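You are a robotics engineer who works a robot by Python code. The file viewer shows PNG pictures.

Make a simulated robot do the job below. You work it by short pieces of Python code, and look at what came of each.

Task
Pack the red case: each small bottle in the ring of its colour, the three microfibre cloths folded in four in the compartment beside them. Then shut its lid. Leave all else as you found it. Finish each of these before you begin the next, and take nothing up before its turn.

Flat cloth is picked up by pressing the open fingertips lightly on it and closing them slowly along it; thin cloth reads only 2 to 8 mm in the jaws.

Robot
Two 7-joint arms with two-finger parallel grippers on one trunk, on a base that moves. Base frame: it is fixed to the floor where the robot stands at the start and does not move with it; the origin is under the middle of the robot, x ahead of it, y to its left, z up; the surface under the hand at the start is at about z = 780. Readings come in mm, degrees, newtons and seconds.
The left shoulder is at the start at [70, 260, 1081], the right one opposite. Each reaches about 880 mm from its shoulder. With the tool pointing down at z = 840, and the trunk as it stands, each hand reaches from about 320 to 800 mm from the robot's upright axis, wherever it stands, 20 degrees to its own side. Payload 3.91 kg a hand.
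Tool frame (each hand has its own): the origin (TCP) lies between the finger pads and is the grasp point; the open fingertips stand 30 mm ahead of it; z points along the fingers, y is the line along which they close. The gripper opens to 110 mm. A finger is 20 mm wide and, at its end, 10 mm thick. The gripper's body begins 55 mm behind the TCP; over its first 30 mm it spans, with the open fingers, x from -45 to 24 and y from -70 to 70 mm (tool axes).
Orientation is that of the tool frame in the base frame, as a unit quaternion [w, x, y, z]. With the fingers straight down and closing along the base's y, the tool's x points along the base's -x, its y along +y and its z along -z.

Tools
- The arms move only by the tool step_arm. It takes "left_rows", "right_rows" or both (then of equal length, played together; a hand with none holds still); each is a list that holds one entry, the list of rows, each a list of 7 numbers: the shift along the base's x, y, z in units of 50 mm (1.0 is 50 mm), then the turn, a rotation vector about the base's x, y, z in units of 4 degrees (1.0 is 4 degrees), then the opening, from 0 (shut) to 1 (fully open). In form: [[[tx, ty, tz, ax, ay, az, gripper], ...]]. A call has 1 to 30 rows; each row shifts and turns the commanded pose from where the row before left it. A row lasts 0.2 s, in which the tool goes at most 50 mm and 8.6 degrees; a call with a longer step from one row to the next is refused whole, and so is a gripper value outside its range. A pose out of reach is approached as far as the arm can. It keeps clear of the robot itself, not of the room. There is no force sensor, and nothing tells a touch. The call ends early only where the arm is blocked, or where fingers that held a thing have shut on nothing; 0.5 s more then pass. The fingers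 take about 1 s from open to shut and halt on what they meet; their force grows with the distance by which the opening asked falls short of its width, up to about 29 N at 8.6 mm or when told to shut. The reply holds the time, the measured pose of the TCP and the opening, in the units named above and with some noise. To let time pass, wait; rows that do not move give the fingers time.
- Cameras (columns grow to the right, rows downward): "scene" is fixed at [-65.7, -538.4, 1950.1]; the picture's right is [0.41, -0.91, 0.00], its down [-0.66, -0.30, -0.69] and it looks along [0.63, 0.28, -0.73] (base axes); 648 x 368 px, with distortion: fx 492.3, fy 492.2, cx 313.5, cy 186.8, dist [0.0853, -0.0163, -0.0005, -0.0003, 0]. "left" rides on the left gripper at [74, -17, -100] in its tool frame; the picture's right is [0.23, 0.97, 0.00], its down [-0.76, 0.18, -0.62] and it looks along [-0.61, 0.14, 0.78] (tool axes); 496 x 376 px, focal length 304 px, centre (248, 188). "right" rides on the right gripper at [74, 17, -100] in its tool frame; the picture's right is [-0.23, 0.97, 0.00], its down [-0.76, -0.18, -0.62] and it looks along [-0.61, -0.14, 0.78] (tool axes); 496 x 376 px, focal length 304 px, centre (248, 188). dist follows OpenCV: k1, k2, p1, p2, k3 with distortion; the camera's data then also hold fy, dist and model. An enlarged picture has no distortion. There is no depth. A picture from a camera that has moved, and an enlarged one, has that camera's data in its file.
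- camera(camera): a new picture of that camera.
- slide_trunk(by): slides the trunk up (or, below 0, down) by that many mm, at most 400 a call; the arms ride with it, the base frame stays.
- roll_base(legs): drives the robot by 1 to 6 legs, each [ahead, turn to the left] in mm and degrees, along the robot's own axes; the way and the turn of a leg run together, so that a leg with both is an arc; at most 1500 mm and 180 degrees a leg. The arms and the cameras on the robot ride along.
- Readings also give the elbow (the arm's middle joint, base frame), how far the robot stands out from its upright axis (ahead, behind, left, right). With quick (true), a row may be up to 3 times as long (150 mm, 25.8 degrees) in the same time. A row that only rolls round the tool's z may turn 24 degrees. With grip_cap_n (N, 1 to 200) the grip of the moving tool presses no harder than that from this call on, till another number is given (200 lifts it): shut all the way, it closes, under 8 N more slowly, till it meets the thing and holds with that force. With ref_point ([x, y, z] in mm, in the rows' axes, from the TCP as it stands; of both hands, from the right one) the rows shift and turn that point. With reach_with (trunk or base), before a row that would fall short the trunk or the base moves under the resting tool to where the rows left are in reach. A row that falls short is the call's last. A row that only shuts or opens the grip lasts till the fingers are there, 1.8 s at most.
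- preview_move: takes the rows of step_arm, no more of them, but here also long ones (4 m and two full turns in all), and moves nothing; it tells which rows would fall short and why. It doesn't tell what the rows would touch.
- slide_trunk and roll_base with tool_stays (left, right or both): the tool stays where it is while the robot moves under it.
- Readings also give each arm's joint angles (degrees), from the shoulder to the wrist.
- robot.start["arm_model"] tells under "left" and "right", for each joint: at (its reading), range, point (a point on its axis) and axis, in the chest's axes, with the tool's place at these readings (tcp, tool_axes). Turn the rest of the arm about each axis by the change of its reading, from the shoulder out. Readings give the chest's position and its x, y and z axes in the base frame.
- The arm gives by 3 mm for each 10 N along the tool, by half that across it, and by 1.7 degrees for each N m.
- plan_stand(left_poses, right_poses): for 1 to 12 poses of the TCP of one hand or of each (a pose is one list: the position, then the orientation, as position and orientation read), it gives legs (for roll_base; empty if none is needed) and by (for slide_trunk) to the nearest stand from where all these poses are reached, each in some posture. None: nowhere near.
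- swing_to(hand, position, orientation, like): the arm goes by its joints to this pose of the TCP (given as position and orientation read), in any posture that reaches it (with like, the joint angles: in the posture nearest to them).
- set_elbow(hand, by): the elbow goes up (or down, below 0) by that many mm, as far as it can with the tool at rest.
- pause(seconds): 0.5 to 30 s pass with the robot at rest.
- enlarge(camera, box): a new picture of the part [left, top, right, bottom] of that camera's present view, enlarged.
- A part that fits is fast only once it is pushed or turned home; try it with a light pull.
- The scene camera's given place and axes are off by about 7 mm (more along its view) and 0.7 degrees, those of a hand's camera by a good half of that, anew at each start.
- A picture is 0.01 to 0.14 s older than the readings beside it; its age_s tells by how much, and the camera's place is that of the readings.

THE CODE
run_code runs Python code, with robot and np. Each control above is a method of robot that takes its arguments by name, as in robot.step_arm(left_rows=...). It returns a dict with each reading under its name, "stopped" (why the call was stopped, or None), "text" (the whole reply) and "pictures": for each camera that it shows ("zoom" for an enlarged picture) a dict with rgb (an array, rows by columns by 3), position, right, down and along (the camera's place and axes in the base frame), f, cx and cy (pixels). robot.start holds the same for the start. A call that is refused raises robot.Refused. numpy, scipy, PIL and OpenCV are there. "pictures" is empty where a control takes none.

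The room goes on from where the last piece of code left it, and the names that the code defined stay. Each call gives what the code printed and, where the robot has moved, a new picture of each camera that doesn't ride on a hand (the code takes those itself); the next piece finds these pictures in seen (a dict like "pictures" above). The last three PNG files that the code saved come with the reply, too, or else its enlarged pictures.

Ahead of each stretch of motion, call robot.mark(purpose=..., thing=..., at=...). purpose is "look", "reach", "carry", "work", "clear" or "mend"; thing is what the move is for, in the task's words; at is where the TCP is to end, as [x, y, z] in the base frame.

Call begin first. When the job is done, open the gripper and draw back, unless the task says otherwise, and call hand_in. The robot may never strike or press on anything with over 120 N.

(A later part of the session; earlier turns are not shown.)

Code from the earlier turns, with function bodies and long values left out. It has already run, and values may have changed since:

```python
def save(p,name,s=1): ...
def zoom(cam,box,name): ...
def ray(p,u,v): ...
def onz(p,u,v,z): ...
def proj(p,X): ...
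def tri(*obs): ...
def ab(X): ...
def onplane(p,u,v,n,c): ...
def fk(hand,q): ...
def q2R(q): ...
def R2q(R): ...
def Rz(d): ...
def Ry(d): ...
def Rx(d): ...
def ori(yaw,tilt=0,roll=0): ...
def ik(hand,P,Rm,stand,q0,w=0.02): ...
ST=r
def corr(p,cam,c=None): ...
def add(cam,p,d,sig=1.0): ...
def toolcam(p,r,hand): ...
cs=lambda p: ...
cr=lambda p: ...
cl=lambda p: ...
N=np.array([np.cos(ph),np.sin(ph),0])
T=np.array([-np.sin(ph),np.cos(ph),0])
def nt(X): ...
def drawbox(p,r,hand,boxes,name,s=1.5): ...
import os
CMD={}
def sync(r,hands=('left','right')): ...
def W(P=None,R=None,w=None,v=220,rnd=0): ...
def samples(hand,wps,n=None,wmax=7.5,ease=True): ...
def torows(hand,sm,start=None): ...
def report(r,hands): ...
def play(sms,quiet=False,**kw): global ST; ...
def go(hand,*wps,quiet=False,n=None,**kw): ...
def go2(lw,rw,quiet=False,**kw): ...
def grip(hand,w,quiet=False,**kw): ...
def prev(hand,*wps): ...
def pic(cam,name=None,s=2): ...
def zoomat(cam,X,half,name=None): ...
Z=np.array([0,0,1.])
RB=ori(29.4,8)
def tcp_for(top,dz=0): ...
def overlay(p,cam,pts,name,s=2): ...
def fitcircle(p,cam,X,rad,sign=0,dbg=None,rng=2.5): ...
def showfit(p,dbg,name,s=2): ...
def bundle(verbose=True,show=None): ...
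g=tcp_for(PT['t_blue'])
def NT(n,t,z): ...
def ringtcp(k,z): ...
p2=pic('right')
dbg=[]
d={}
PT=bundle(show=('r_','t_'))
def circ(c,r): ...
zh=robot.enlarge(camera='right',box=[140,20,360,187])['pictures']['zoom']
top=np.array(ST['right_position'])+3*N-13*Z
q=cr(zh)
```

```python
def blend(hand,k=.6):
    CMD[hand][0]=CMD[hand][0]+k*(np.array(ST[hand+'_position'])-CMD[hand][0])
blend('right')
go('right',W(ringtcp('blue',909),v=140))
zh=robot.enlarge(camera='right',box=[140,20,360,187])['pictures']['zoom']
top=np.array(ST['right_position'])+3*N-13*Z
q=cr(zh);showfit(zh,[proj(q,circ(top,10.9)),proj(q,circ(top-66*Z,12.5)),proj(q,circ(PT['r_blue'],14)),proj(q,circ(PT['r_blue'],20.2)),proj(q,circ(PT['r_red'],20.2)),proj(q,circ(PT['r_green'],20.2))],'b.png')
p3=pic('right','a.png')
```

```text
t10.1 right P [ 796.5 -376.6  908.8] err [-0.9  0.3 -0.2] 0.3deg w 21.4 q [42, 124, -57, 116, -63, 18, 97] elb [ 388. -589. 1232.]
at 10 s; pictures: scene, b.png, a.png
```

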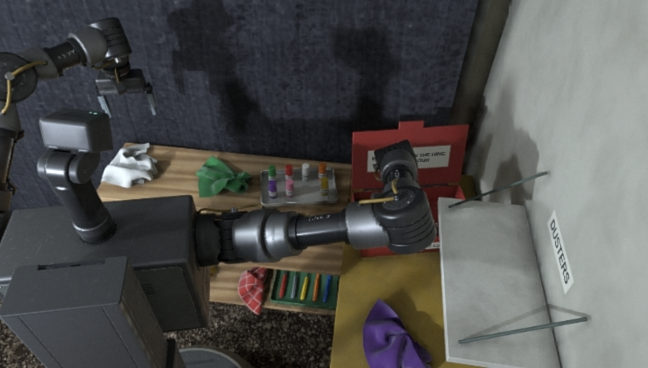

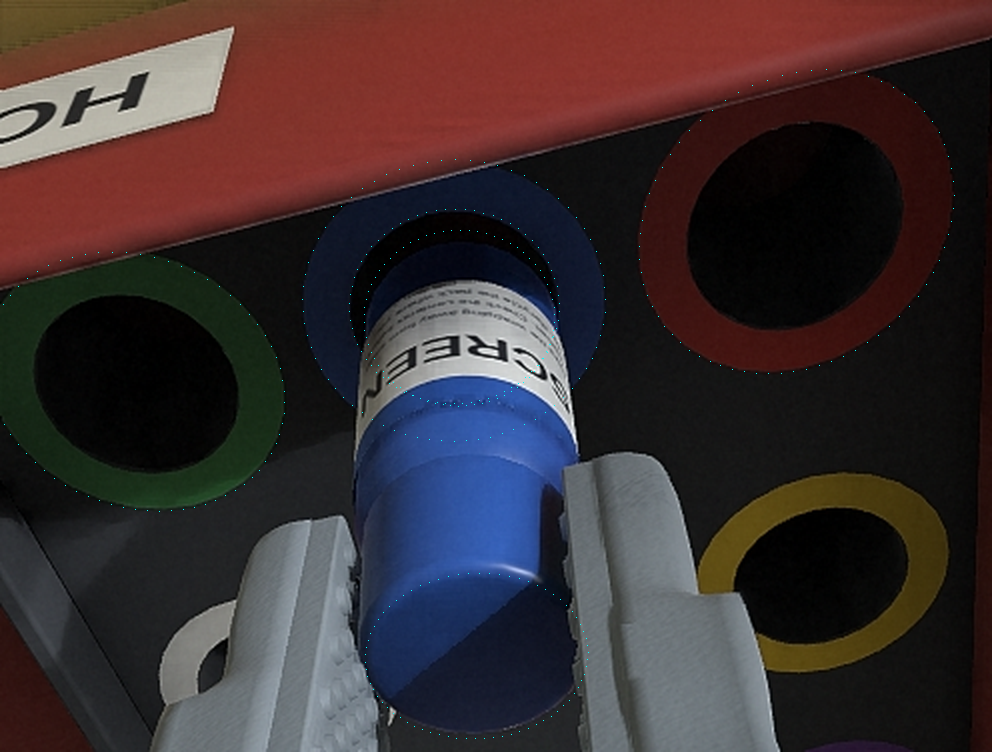

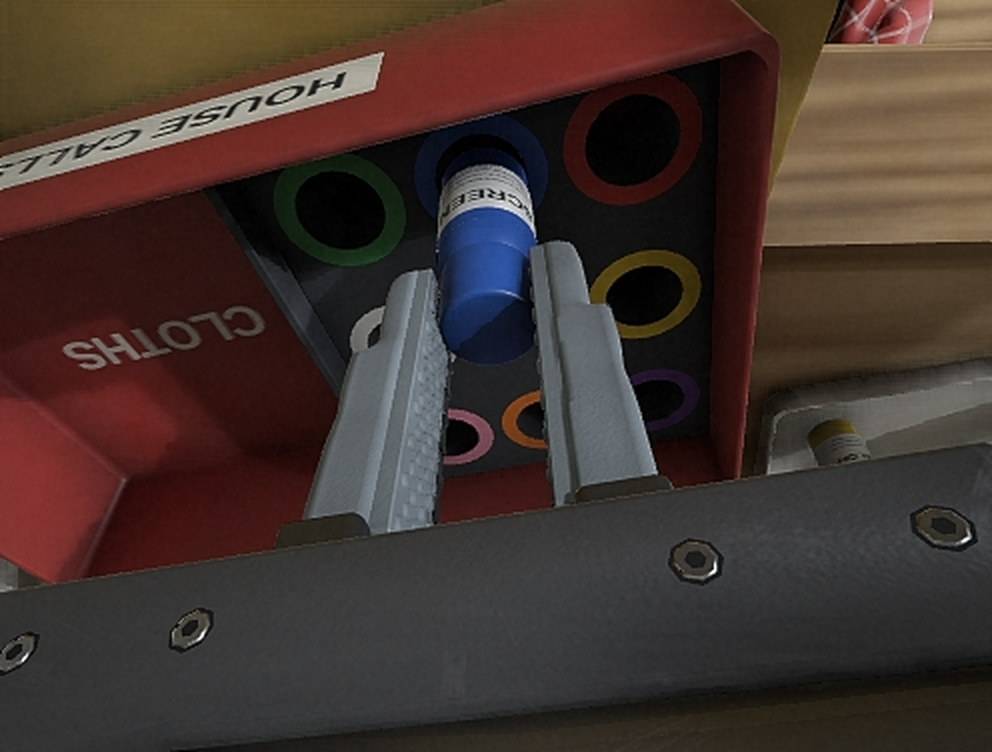

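```python
go('right',W(ringtcp('blue',866)-.5*T,v=60))
zh=robot.enlarge(camera='right',box=[140,20,360,187])['pictures']['zoom']
top=np.array(ST['right_position'])+3*N-13*Z
q=cr(zh);showfit(zh,[proj(q,circ(top,10.9)),proj(q,circ(PT['r_red'],20.2)),proj(q,circ(PT['r_green'],20.2))],'b.png')
p4=pic('right','a.png')
```

```text
t11.5 right P [ 797.9 -377.9  865.6] err [ 0.3 -0.6 -0.4] 0.3deg w 21.4 q [44, 121, -64, 116, -58, 12, 96] elb [ 398. -598. 1213.]
at 12 s; pictures: scene, b.png, a.png
```

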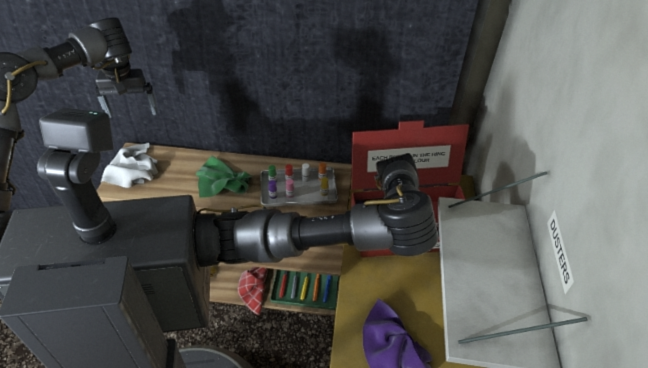

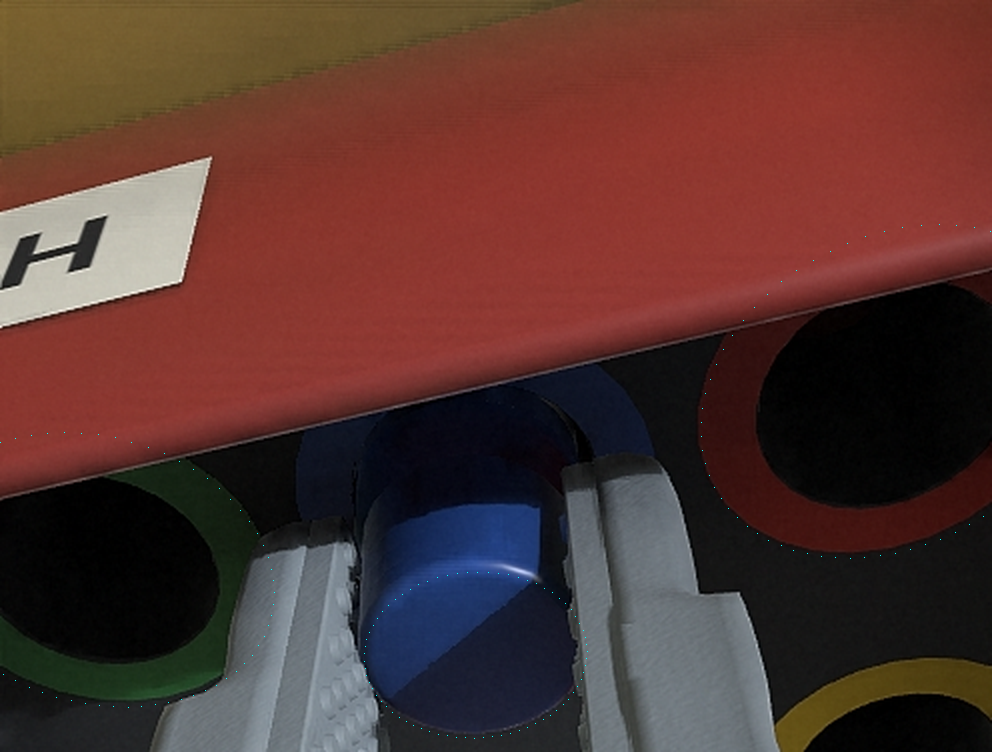

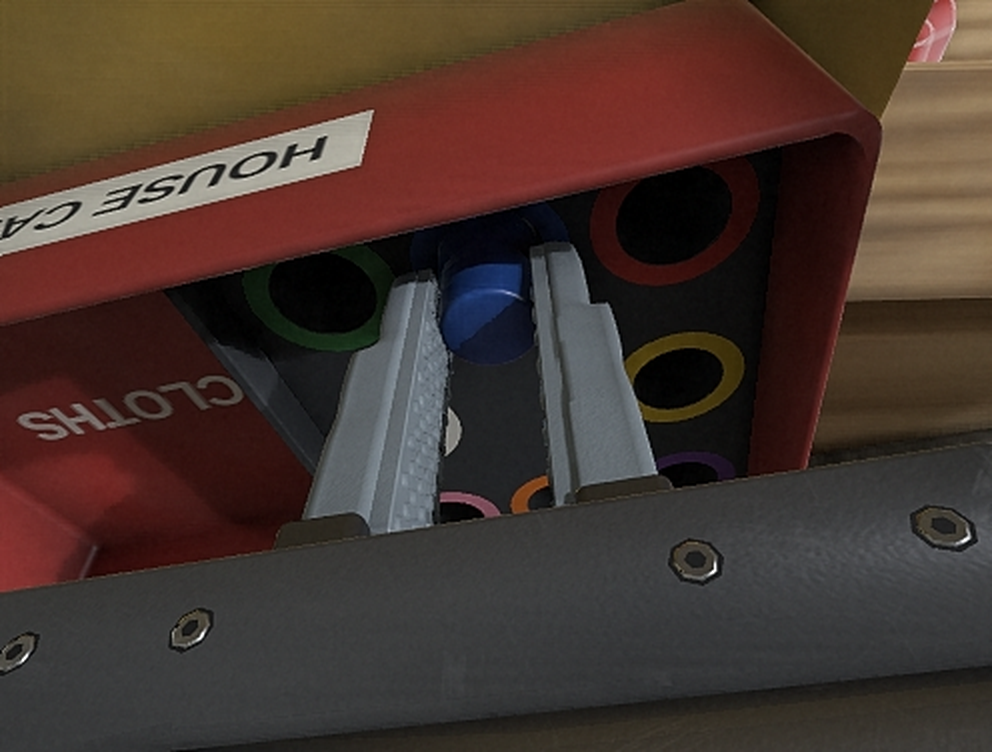

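```python
robot.mark(purpose='clear',thing='blue bottle',at=ringtcp('blue',910).tolist())
grip('right',26)
zh=robot.enlarge(camera='right',box=[140,20,360,187])['pictures']['zoom']
top=np.array(ST['right_position'])+3*N-13*Z
q=cr(zh);showfit(zh,[proj(q,circ(top,10.9)),proj(q,circ(top-3*Z,10.9))],'b.png')
def to_bottle(k):
    g=tcp_for(PT['t_'+k]);robot.mark(purpose='reach',thing=k+' bottle',at=g.tolist())
    P=CMD['right'][0].copy();P[2]=918
    go('right',W(P,v=160,rnd=12),W(NT(600,-575,920),w=36,v=230,rnd=60),W(g+Z*42,v=230))
    blend('right')
    p=pic('right');dbg=[];uv,c,r=fitcircle(p,'right',PT['t_'+k],10.8,dbg=dbg);print(k,'top offset',nt(c-PT['t_'+k]),round(r,1));showfit(p,dbg,'a.png')
    return c
c=to_bottle('pink')
```

```text
t12.4 right P [ 797.3 -377.5  865.9] err [-0.3 -0.2 -0.1] 0.3deg w 26.4 q [44, 121, -64, 116, -58, 12, 96] elb [ 397. -597. 1213.]
t15.3 right P [863.7 -42.2 903.7] err [-0.7  0.3 -0.5] 0.2deg w 35.4 q [-35, 133, 23, 125, -51, 10, 154] elb [ 654. -459. 1286.]
pink top offset [ 0.7 -0.6  0. ] 10.7
at 15 s; pictures: scene, b.png, a.png
```

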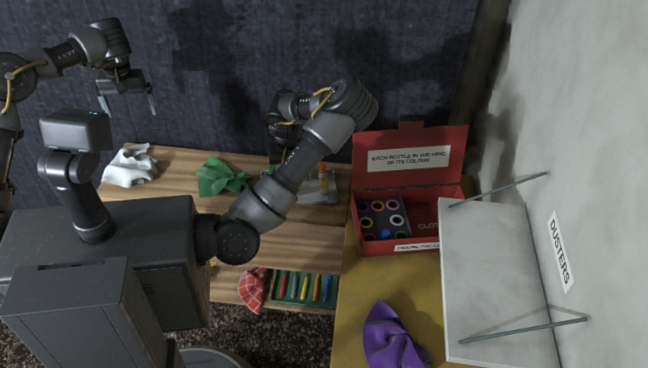

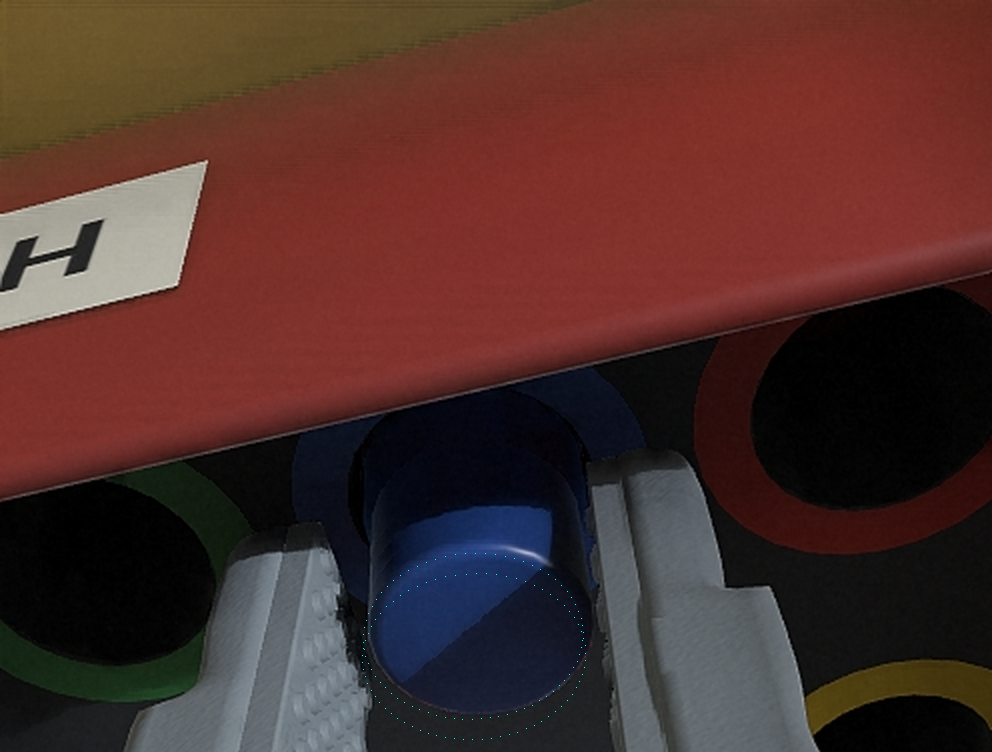

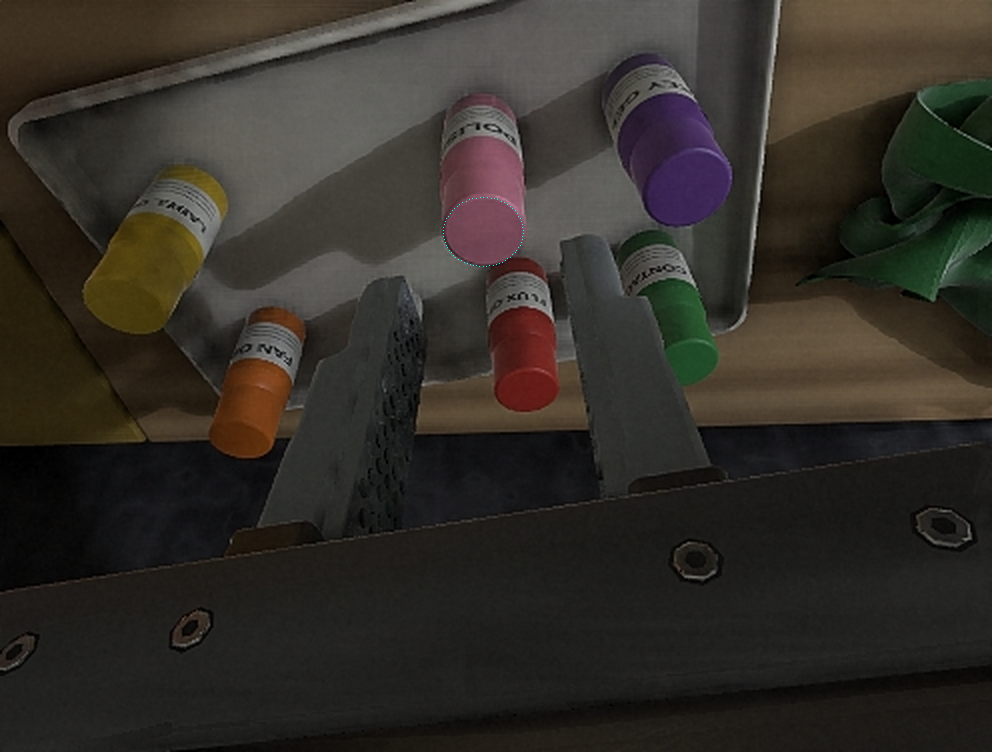

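```python
def take_carry(k,c):
    g=tcp_for((c+PT['t_'+k])/2)
    go('right',W(g,v=110),quiet=True)
    grip('right',13)
    assert 19<ST['right_width']<24
    robot.mark(purpose='carry',thing=k+' bottle',at=ringtcp(k,864).tolist())
    near=(g@T<-550)
    go('right',W(g+Z*97+(12*T if near else 0),v=200,rnd=15),W(NT(600,-565 if near else -585,960),v=230,rnd=50),W(ringtcp(k,958),v=230,rnd=12),W(ringtcp(k,940),v=150))
    blend('right')
    zh=robot.enlarge(camera='right',box=[140,20,360,187])['pictures']['zoom'];q=cr(zh)
    uv,cc,r=fitcircle(zh,'right',PT['r_'+k],20.2,rng=2.5);print(k,'ring offset',nt(cc-PT['r_'+k]),round(r,1))
    top=np.array(ST['right_position'])+3*N-13*Z
    showfit(zh,[proj(q,circ(top,10.9)),proj(q,circ(top-66*Z,12.5)),proj(q,circ(cc,r))],'b.png');pic('right','a.png')
    return cc
cc=take_carry('pink',c)
```

```text
t17.3 right P [864.6 -42.8 862.2] err [-0.3 -0.2 -0. ] 0.2deg w 21.3 q [-41, 133, 23, 124, -48, 4, 154] elb [ 675. -457. 1262.]
t20.2 right P [ 922.9 -357.6  940.8] err [-0.4 -0.   0.8] 0.2deg w 21.3 q [8, 116, -24, 92, -66, 26, 93] elb [ 508. -575. 1240.]
pink ring offset [ 1.7 -0.9  0. ] 20.2
at 20 s; pictures: scene, b.png, a.png
```

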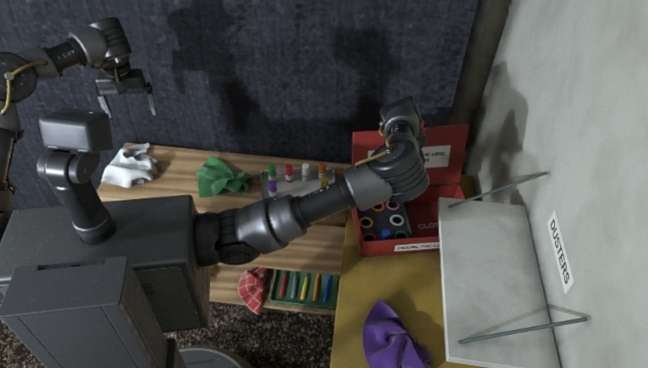

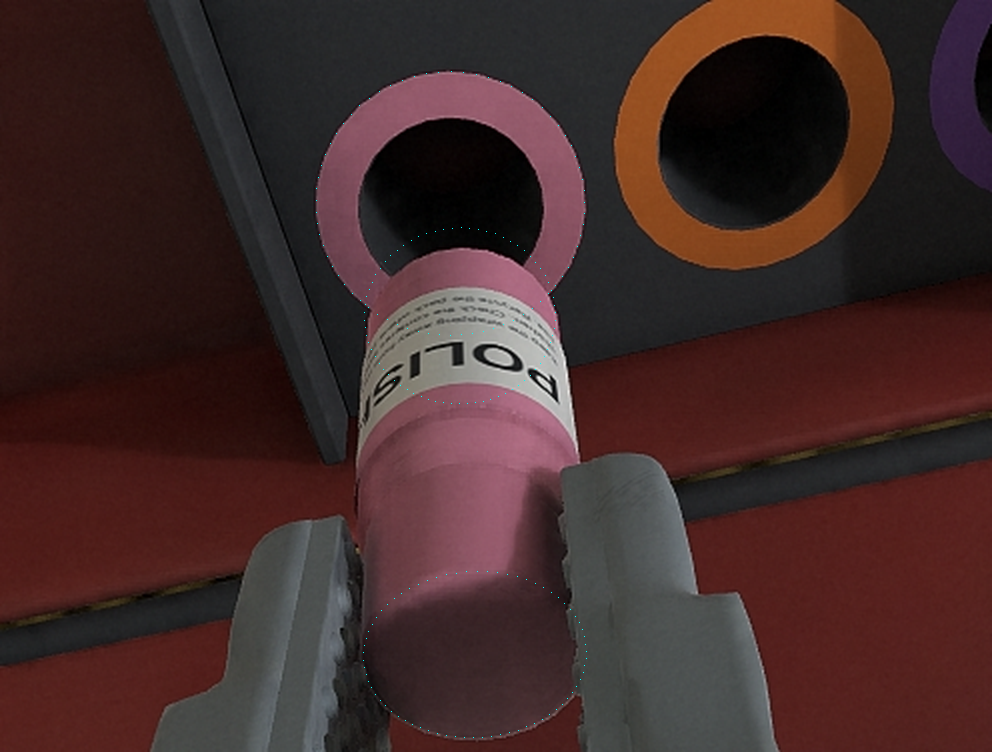

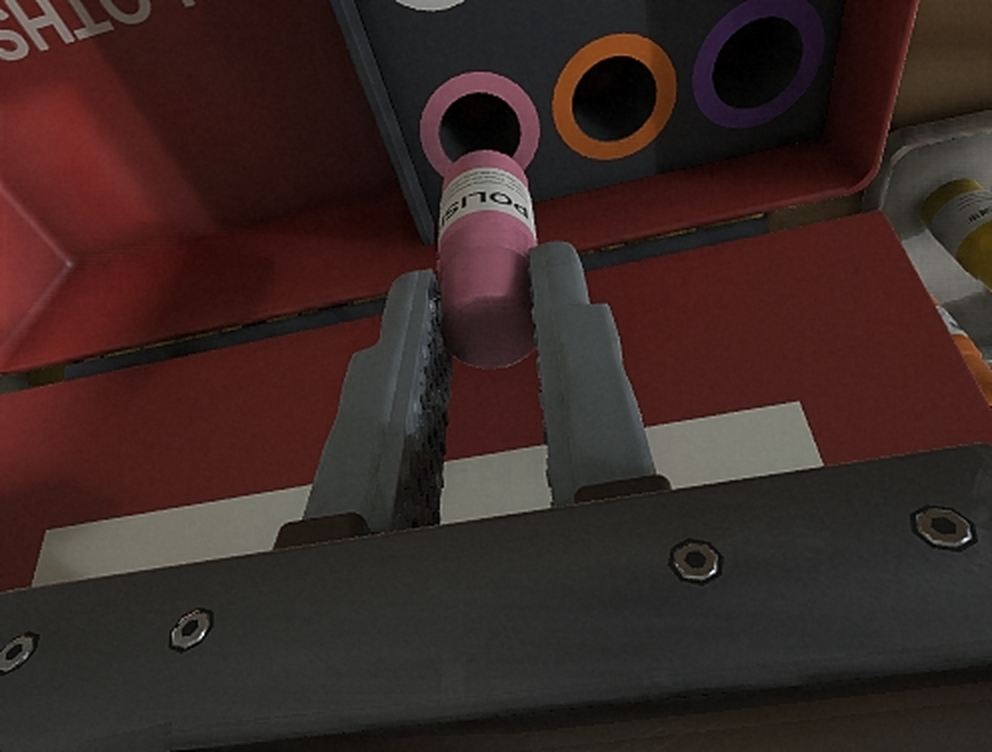

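```python
p5=pic('right');d={}
for k in ('pink','orange','purple'):
    uv,c_,r=fitcircle(p5,'right',PT['r_'+k],20.2,rng=3);print(k,nt(c_-PT['r_'+k]),r);d['r_'+k]=uv
add('right',p5,d,.4);PT=bundle(show='r_')
def insert(k,cc,dn=0,dt=0,z=864):
    tgt=(cc+PT['r_'+k])/2-3*N+dn*N+dt*T;tgt[2]=0
    go('right',W(tgt+Z*915,v=110),W(tgt+Z*z,v=65))
    zh=robot.enlarge(camera='right',box=[140,20,360,187])['pictures']['zoom'];q=cr(zh)
    top=np.array(ST['right_position'])+3*N-13*Z
    showfit(zh,[proj(q,circ(top,10.9)),proj(q,circ(PT['r_'+k],20.2))],'b.png')
    return ST['right_position'][2]-z
insert('pink',cc,-.8)
```

```text
pink [ 1.8 -0.9  0. ] 20.279999999999998
orange [ 2.2 -1.7  0. ] 20.279999999999998
purple [ 1.6 -1.2  0. ] 20.2
scene [-0.17, 0.83, 3.33, -0.17, 0.11, 0.09]
right [1.51, -1.8, 2.38, 0.07, -0.02, 0.2]
left [2.05, 3.67, -2.74, -0.05, 0.01, -0.21]
finger [ 9.2  0.7 28.5  9.5 14.5 -0.7] [-0.5  0.1  0.1 -0.4 -0.2 -0.3  0.1  1.1  0.3 -0.  -0.4  0.2  0.3 -0.8  0.6 -0.  -0.9  0.7 -0.7 -1.   0.6 -0.2  0.8  0.4]
r_blue [ 800.9 -375.2  823.3] [ 513.6 -720.1  823.3] [('s', [0.1, 1.0]), ('r', [-0.7, -1.2]), ('r', [0.1, 0.3])]
r_green [ 824.1 -414.9  823.3] [ 514.3 -766.   823.3] [('s', [-0.2, 0.5]), ('r', [-0.7, -0.6]), ('r', [-0.0, 0.2])]
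r_orange [ 906.1 -315.8  823.2] [ 634.4 -719.9  823.2] [('s', [0.6, -1.1]), ('r', [0.1, -0.1])]
r_pink [ 928.9 -355.7  823.2] [ 634.6 -765.9  823.2] [('s', [0.2, -0.7]), ('r', [0.0, -0.1])]
r_purple [ 883.3 -275.8  823.2] [ 634.1 -673.9  823.2] [('s', [0.0, -0.7]), ('r', [-0.4, 0.3]), ('r', [0.1, -0.1])]
r_red [ 778.7 -335.1  823.3] [ 513.9 -674.2  823.3] [('s', [-0.6, 0.6]), ('r', [-1.4, -1.8]), ('r', [-0.1, 0.3])]
r_white [ 875.6 -385.5  823.2] [ 573.6 -765.7  823.2] [('s', [-0.1, -0.5]), ('r', [-0.3, 0.3]), ('r', [-0.0, -0.5])]
r_yellow [ 830.7 -305.5  823.2] [ 573.7 -674.   823.2] [('s', [-0.3, -0.6]), ('r', [-0.2, 0.5]), ('r', [-0.1, -0.2])]
t22.2 right P [ 924.9 -357.7  864.2] err [-0.1  0.1  0.2] 0.1deg w 21.3 q [8, 110, -29, 93, -60, 18, 94] elb [ 518. -590. 1196.]
at 22 s; pictures: scene, b.png
```

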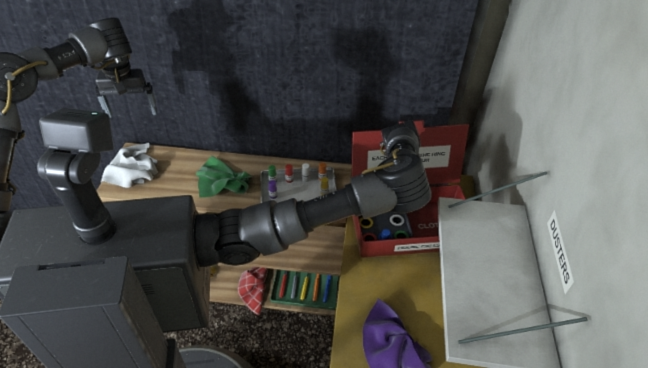

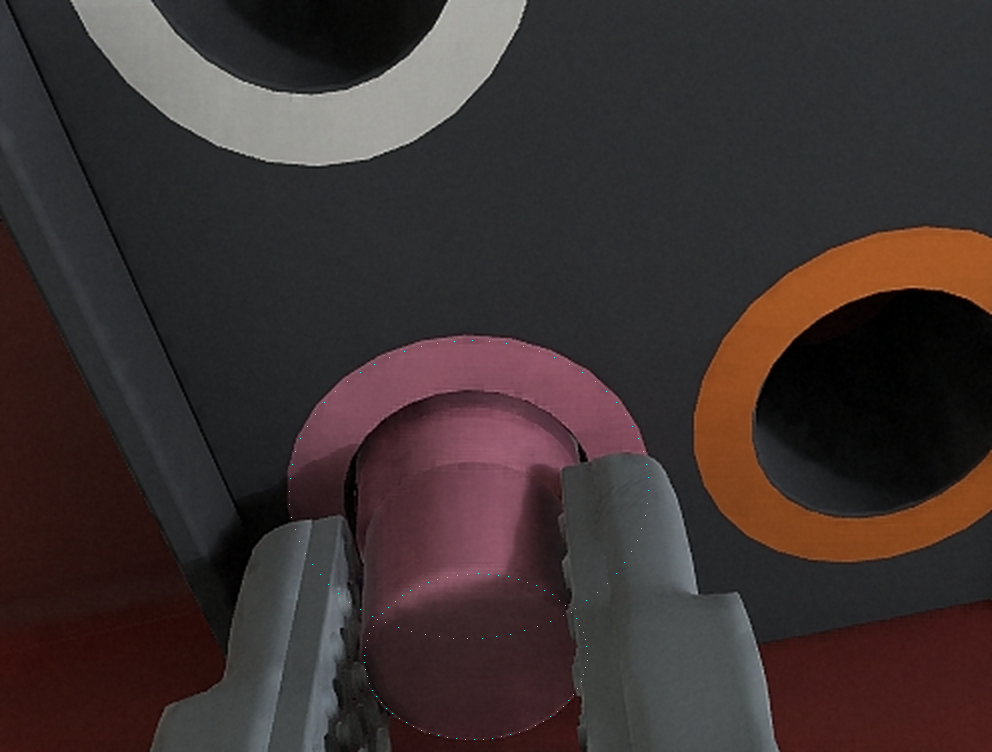

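```python
def release(k,w=26):
    robot.mark(purpose='clear',thing=k+' bottle',at=ringtcp(k,918).tolist());grip('right',w,quiet=True)
release('pink')
c=to_bottle('white')
assert np.linalg.norm(c-PT['t_white'])<2.2
cc=take_carry('white',c)
```

```text
t26.6 right P [947.5 -58.5 905. ] err [ 0.1 -0.   0.5] 0.4deg w 36.3 q [-39, 134, 21, 106, -50, 18, 141] elb [ 671. -451. 1273.]
white top offset [ 0.4 -0.   0. ] 11.1
t28.3 right P [947.4 -58.9 862.3] err [-0.2 -0.5 -0.2] 0.4deg w 21.4 q [-45, 133, 21, 106, -46, 14, 141] elb [ 687. -451. 1250.]
t31.4 right P [ 872.6 -387.7  939.8] err [-0.4 -0.7 -0.2] 0.4deg w 21.4 q [25, 119, -39, 98, -67, 24, 91] elb [ 454. -585. 1241.]
white ring offset [ 1.  -0.5  0. ] 20.5
at 31 s; pictures: scene, b.png, a.png
```

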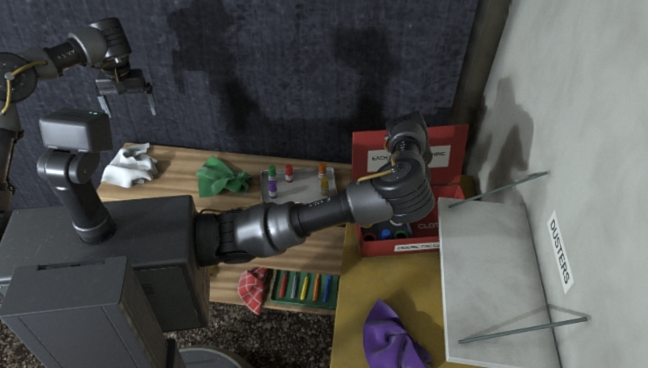

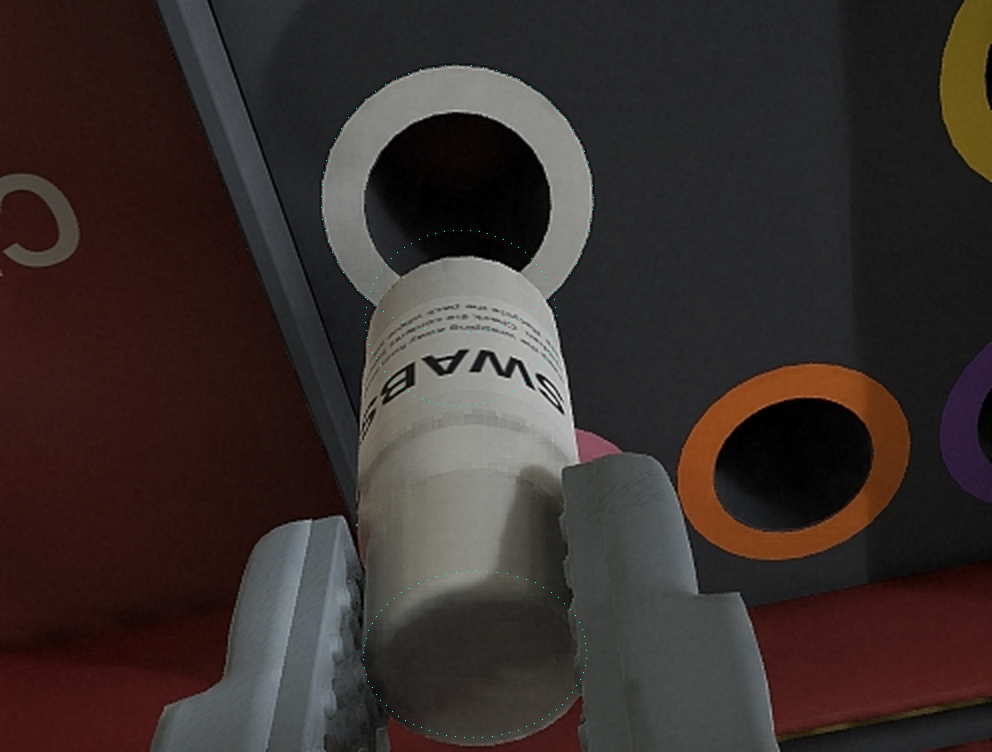

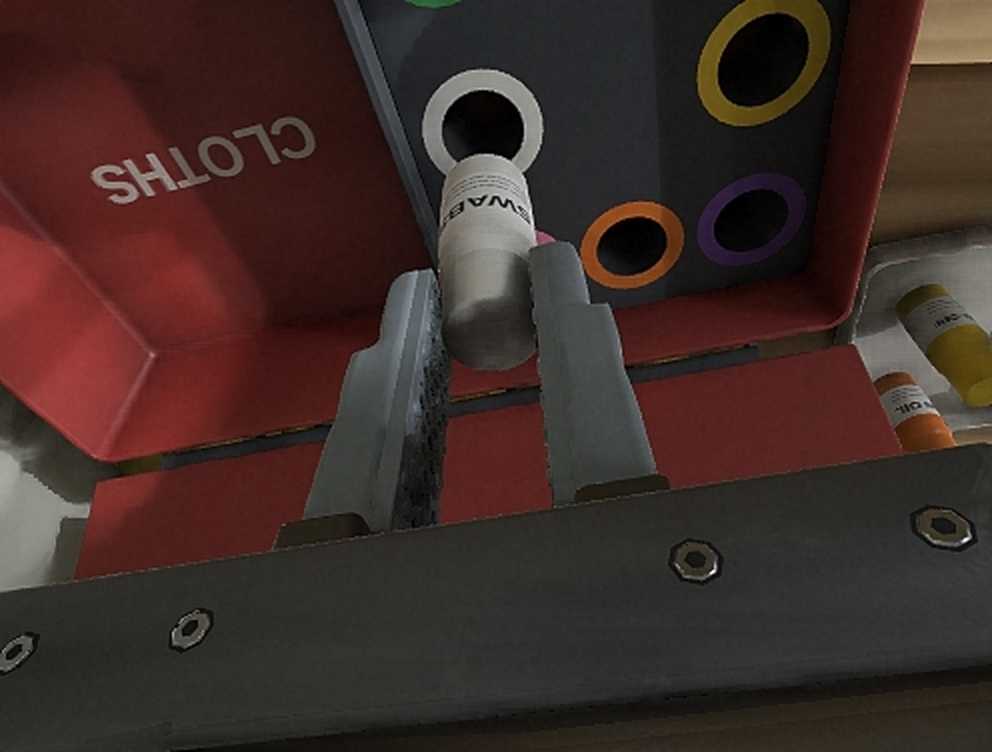

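```python
dz=insert('white',cc,-1.7,.2);print(dz)
```

```text
t33.4 right P [ 872.  -387.9  863.7] err [ 0.  -0.2 -0.3] 0.3deg w 21.4 q [29, 113, -50, 100, -60, 16, 92] elb [ 463. -599. 1201.]
-0.2999999999999545
at 33 s; pictures: scene, b.png
```

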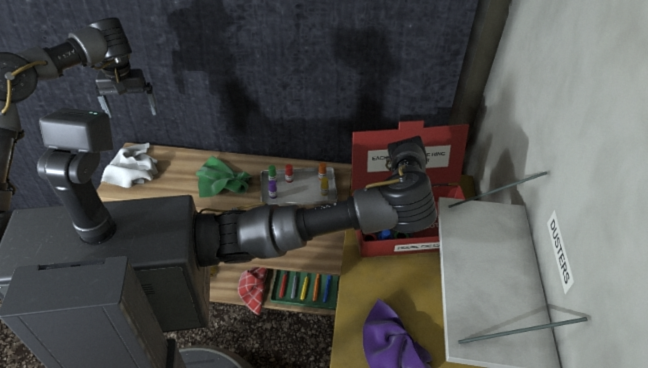

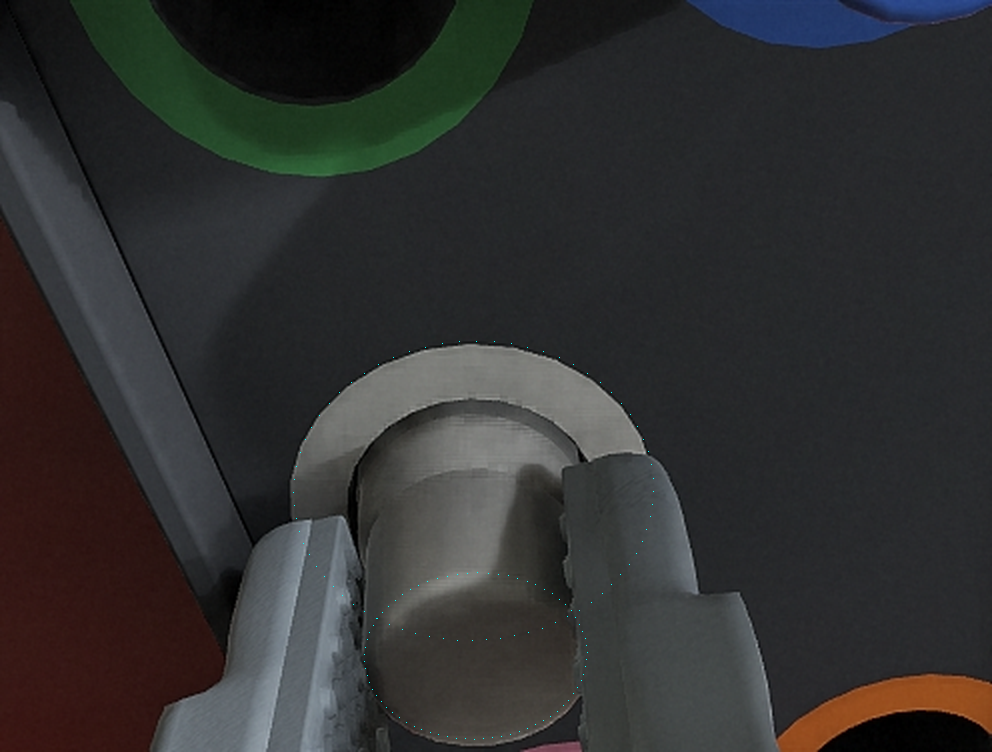

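```python
release('white')
c=to_bottle('green')
assert np.linalg.norm(c-PT['t_green'])<2.2
cc=take_carry('green',c)
```

```text
t37.3 right P [897.   35.5 904.2] err [-0.3 -0.1 -0.3] 0.4deg w 36.4 q [-48, 140, 38, 113, -56, 14, 157] elb [ 707. -406. 1267.]
green top offset [-0.2  0.6  0. ] 11.3
t38.8 right P [897.6  35.8 863.2] err [ 0.5 -0.   0.7] 0.3deg w 21.4 q [-53, 140, 37, 113, -52, 9, 157] elb [ 721. -402. 1244.]
t42.4 right P [ 822.4 -416.5  940.5] err [ 0.9 -0.1  0.5] 0.2deg w 21.4 q [36, 125, -52, 104, -64, 24, 88] elb [ 401. -582. 1251.]
green ring offset [-0.  -0.2  0. ] 20.3
at 42 s; pictures: scene, b.png, a.png
```

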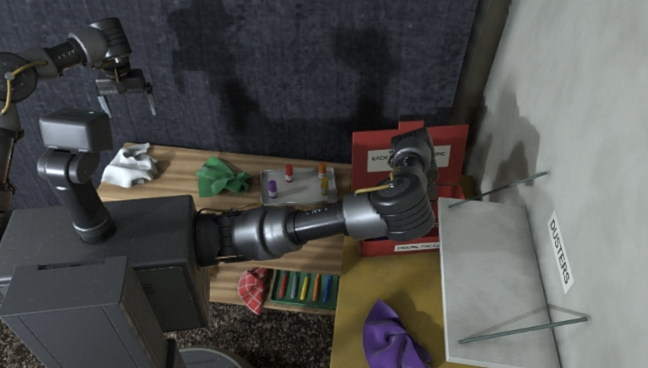

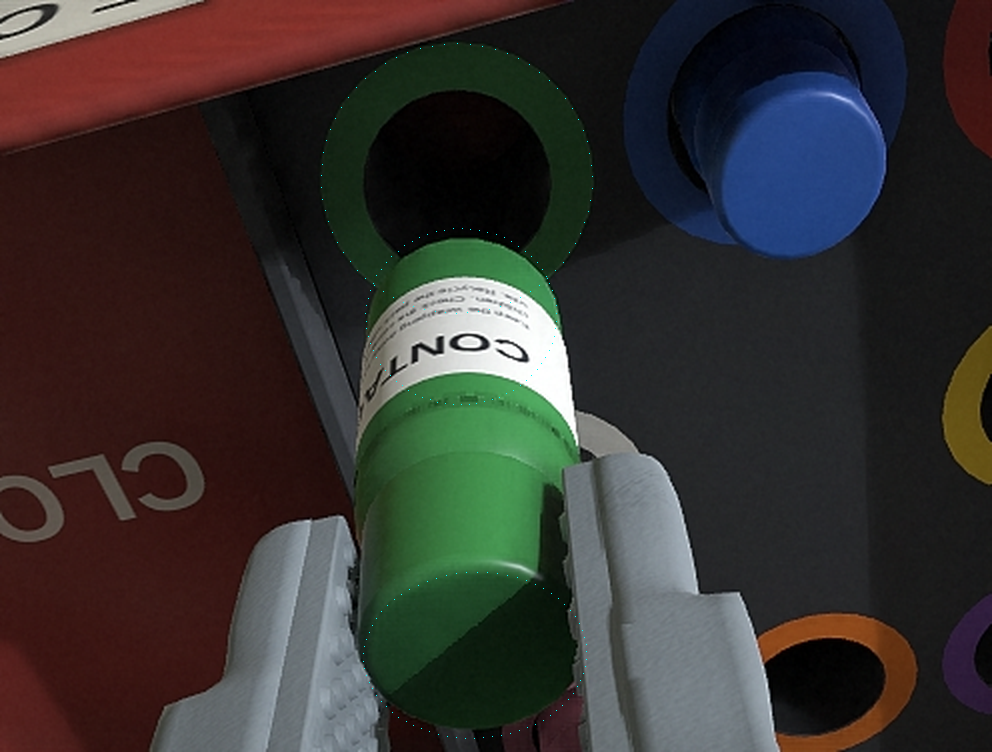

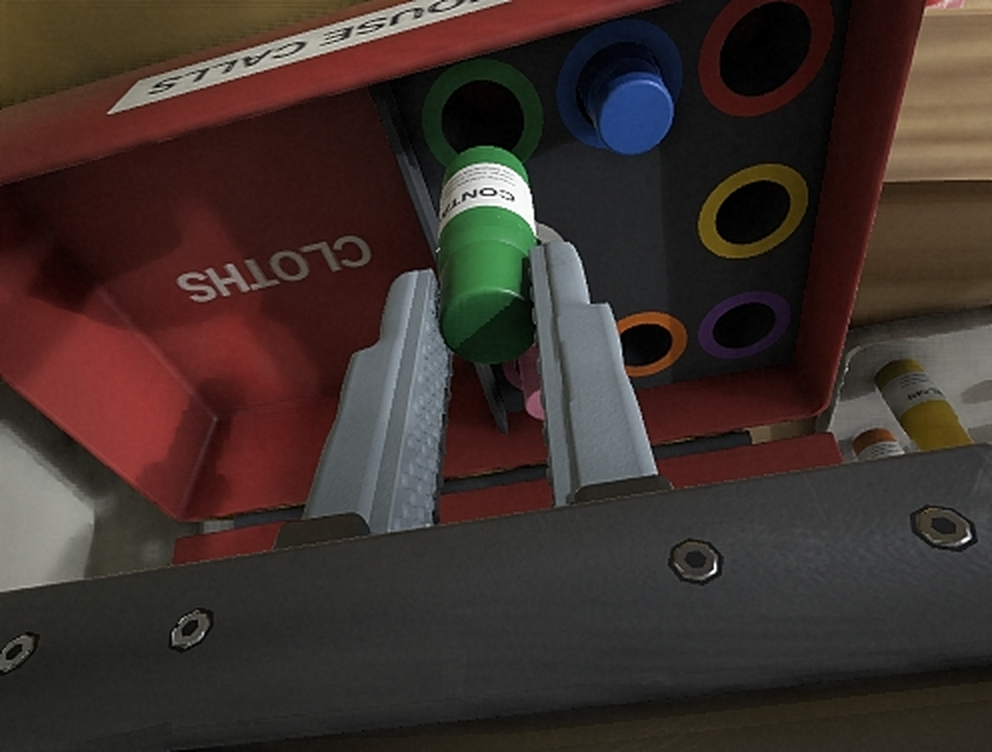

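```python
dz=insert('green',cc,.2,0);print(dz);os.replace('b.png','c.png')
assert abs(dz)<1.0
release('green')
c=to_bottle('red')
assert np.linalg.norm(c-PT['t_red'])<2.2
cc=take_carry('red',c)
print(nt(onplane(cr(pic('right')),0,0,T,0)))
```

```text
t44.2 right P [ 822.  -416.4  864.9] err [ 0.3 -0.   0.9] 0.2deg w 21.4 q [40, 119, -64, 106, -57, 16, 89] elb [ 412. -599. 1213.]
0.8999999999999773
t48.2 right P [921.6 -11.4 905. ] err [-0.7  0.3  0.5] 0.4deg w 35.2 q [-43, 136, 30, 110, -53, 15, 149] elb [ 687. -432. 1270.]
red top offset [0.1 0.3 0. ] 11.2
t49.9 right P [922.1 -11.5 862.4] err [-0.2  0.  -0.1] 0.3deg w 21.4 q [-49, 136, 29, 111, -49, 10, 149] elb [ 703. -431. 1247.]
t52.9 right P [ 776.3 -336.5  939.9] err [ 0.2  0.1 -0.1] 0.4deg w 21.4 q [41, 127, -48, 125, -65, 19, 106] elb [ 378. -579. 1250.]
red ring offset [-0.2  0.5  0. ] 20.5
[ 343.4   -0.  1957.8]
at 53 s; pictures: scene, c.png, b.png, a.png
```

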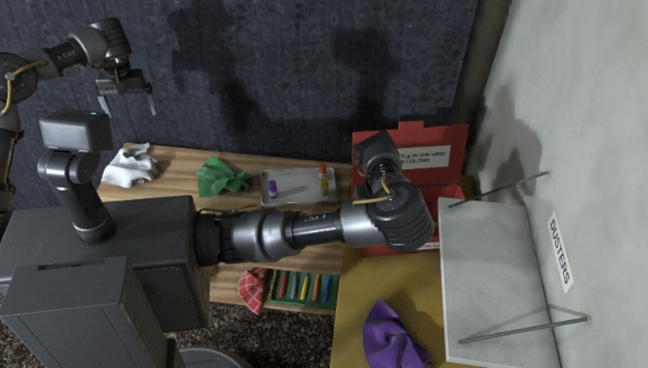

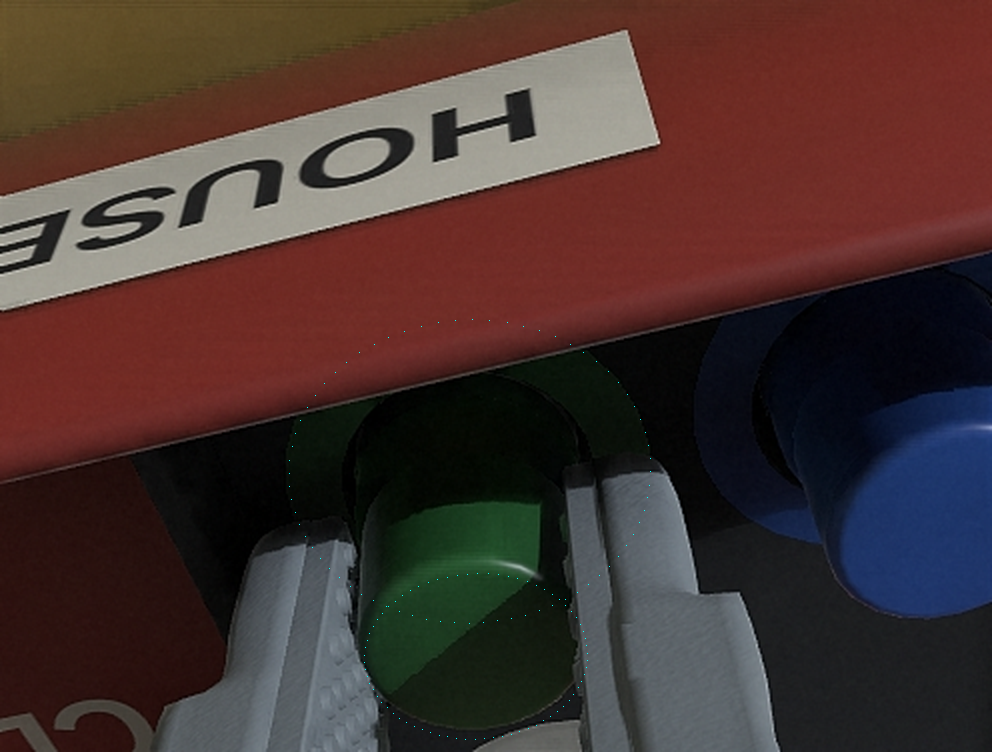

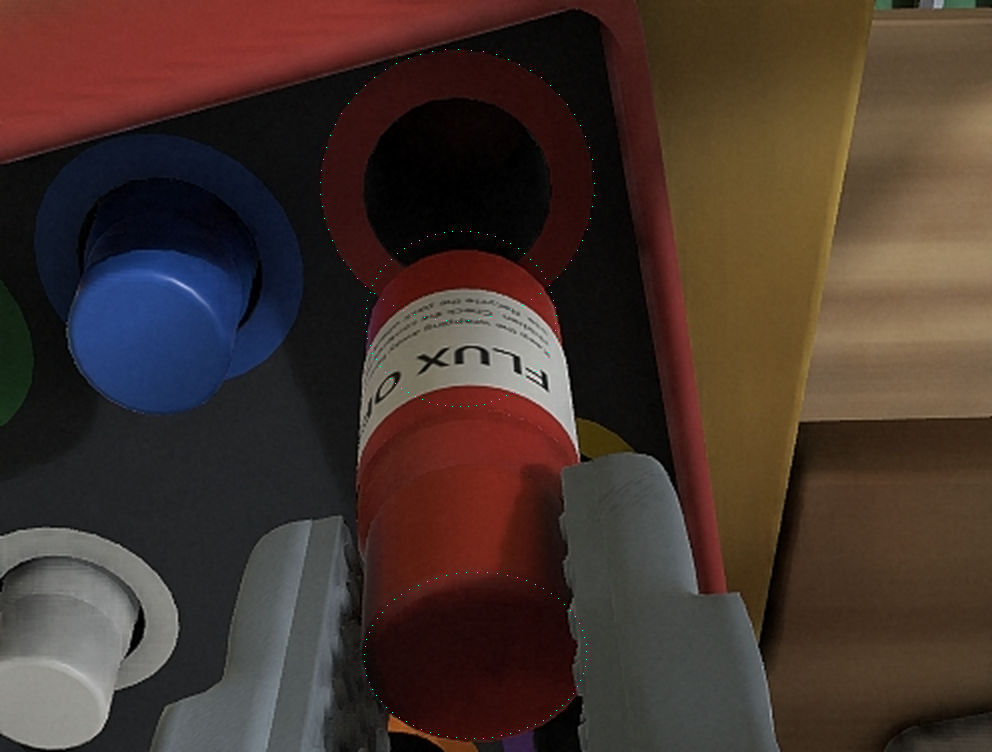

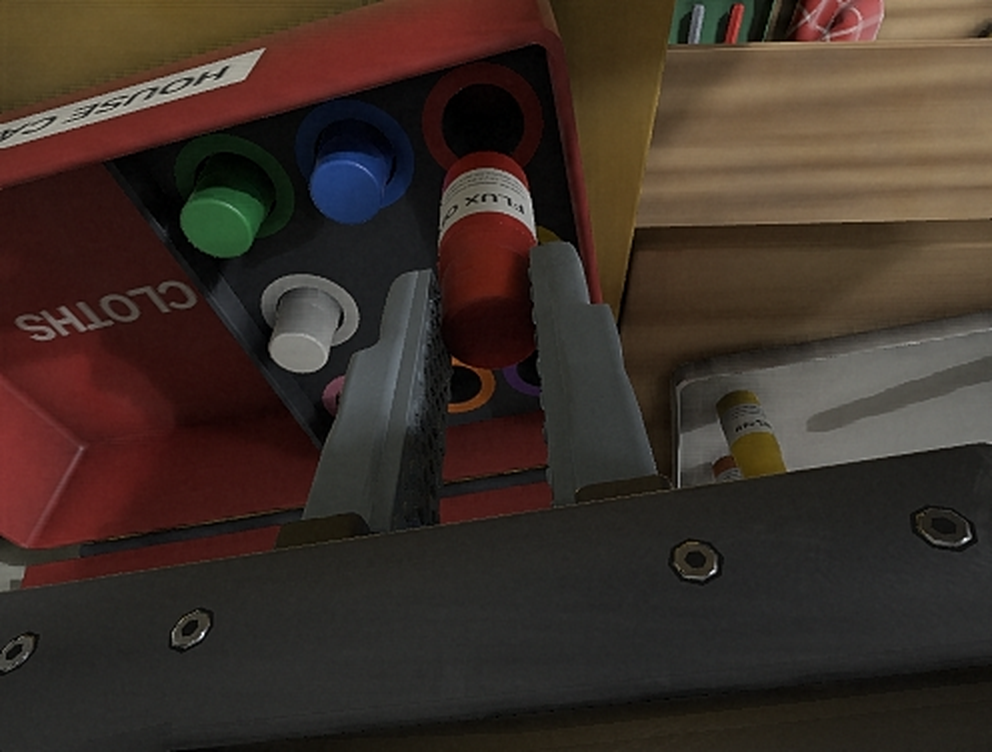

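```python
p6=pic('right');print([nt(onz(cr(p6),u/2,v/2,858)) for u,v in [(549,60),(566,130),(580,215)]],nt(cc))
wall=nt(onz(cr(p6),566/2,130/2,858))[1];print('room',wall-cc@T)
assert wall-cc@T>22
dz=insert('red',cc,-1.0,-.3,z=864.5);print(dz)
```

```text
[array([ 486. , -649.7,  858. ]), array([ 505.5, -648.2,  858. ]), array([ 533.7, -648. ,  858. ])] [ 513.7 -673.8  823.3]
room 25.57991512682645
t55.1 right P [ 775.6 -336.4  863.7] err [ 0.4  0.8 -0.8] 0.4deg w 21.4 q [44, 121, -62, 126, -59, 8, 106] elb [ 396. -597. 1214.]
-0.7999999999999545
at 55 s; pictures: scene, b.png
```

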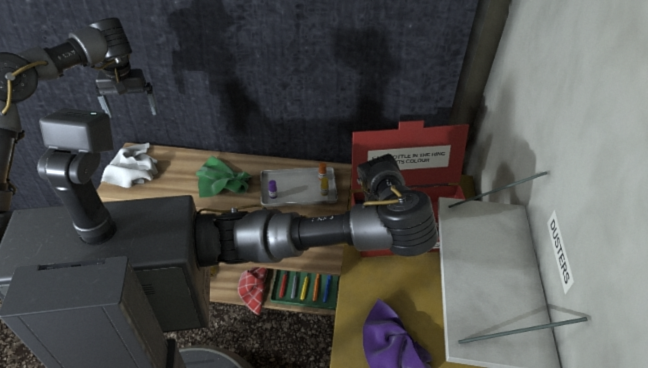

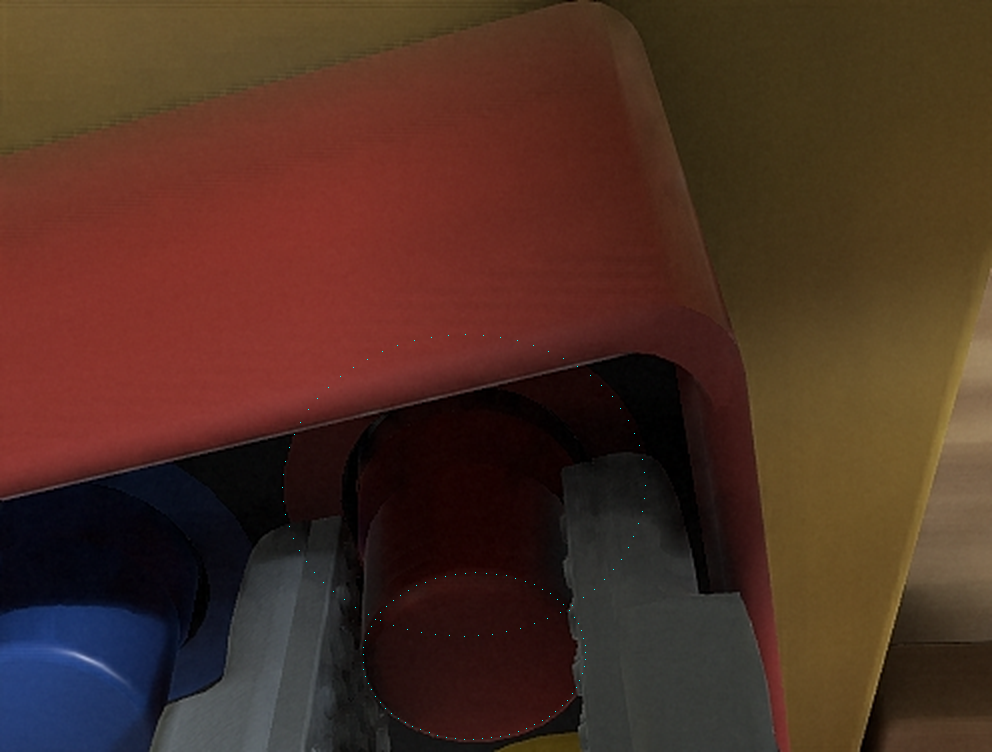

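```python
release('red',25.2)
c=to_bottle('purple')
assert np.linalg.norm(c-PT['t_purple'])<2.2
cc=take_carry('purple',c)
```

```text
t59.4 right P [839.    5.7 904.4] err [ 0.1  1.2 -0.1] 0.4deg w 34.4 q [-40, 138, 33, 128, -53, 9, 165] elb [ 679. -427. 1286.]
purple top offset [-0.3  0.4  0. ] 11.3
t61.5 right P [838.7   4.1 862.7] err [ 0.1 -0.5  0.2] 0.4deg w 21.3 q [-46, 138, 32, 128, -50, 3, 164] elb [ 699. -422. 1262.]
t64.2 right P [ 880.6 -277.1  940. ] err [-0.1  0.2  0. ] 0.3deg w 21.3 q [11, 118, -20, 112, -65, 20, 112] elb [ 498. -573. 1250.]
purple ring offset [-0.1 -0.   0. ] 20.5
at 64 s; pictures: scene, b.png, a.png
```

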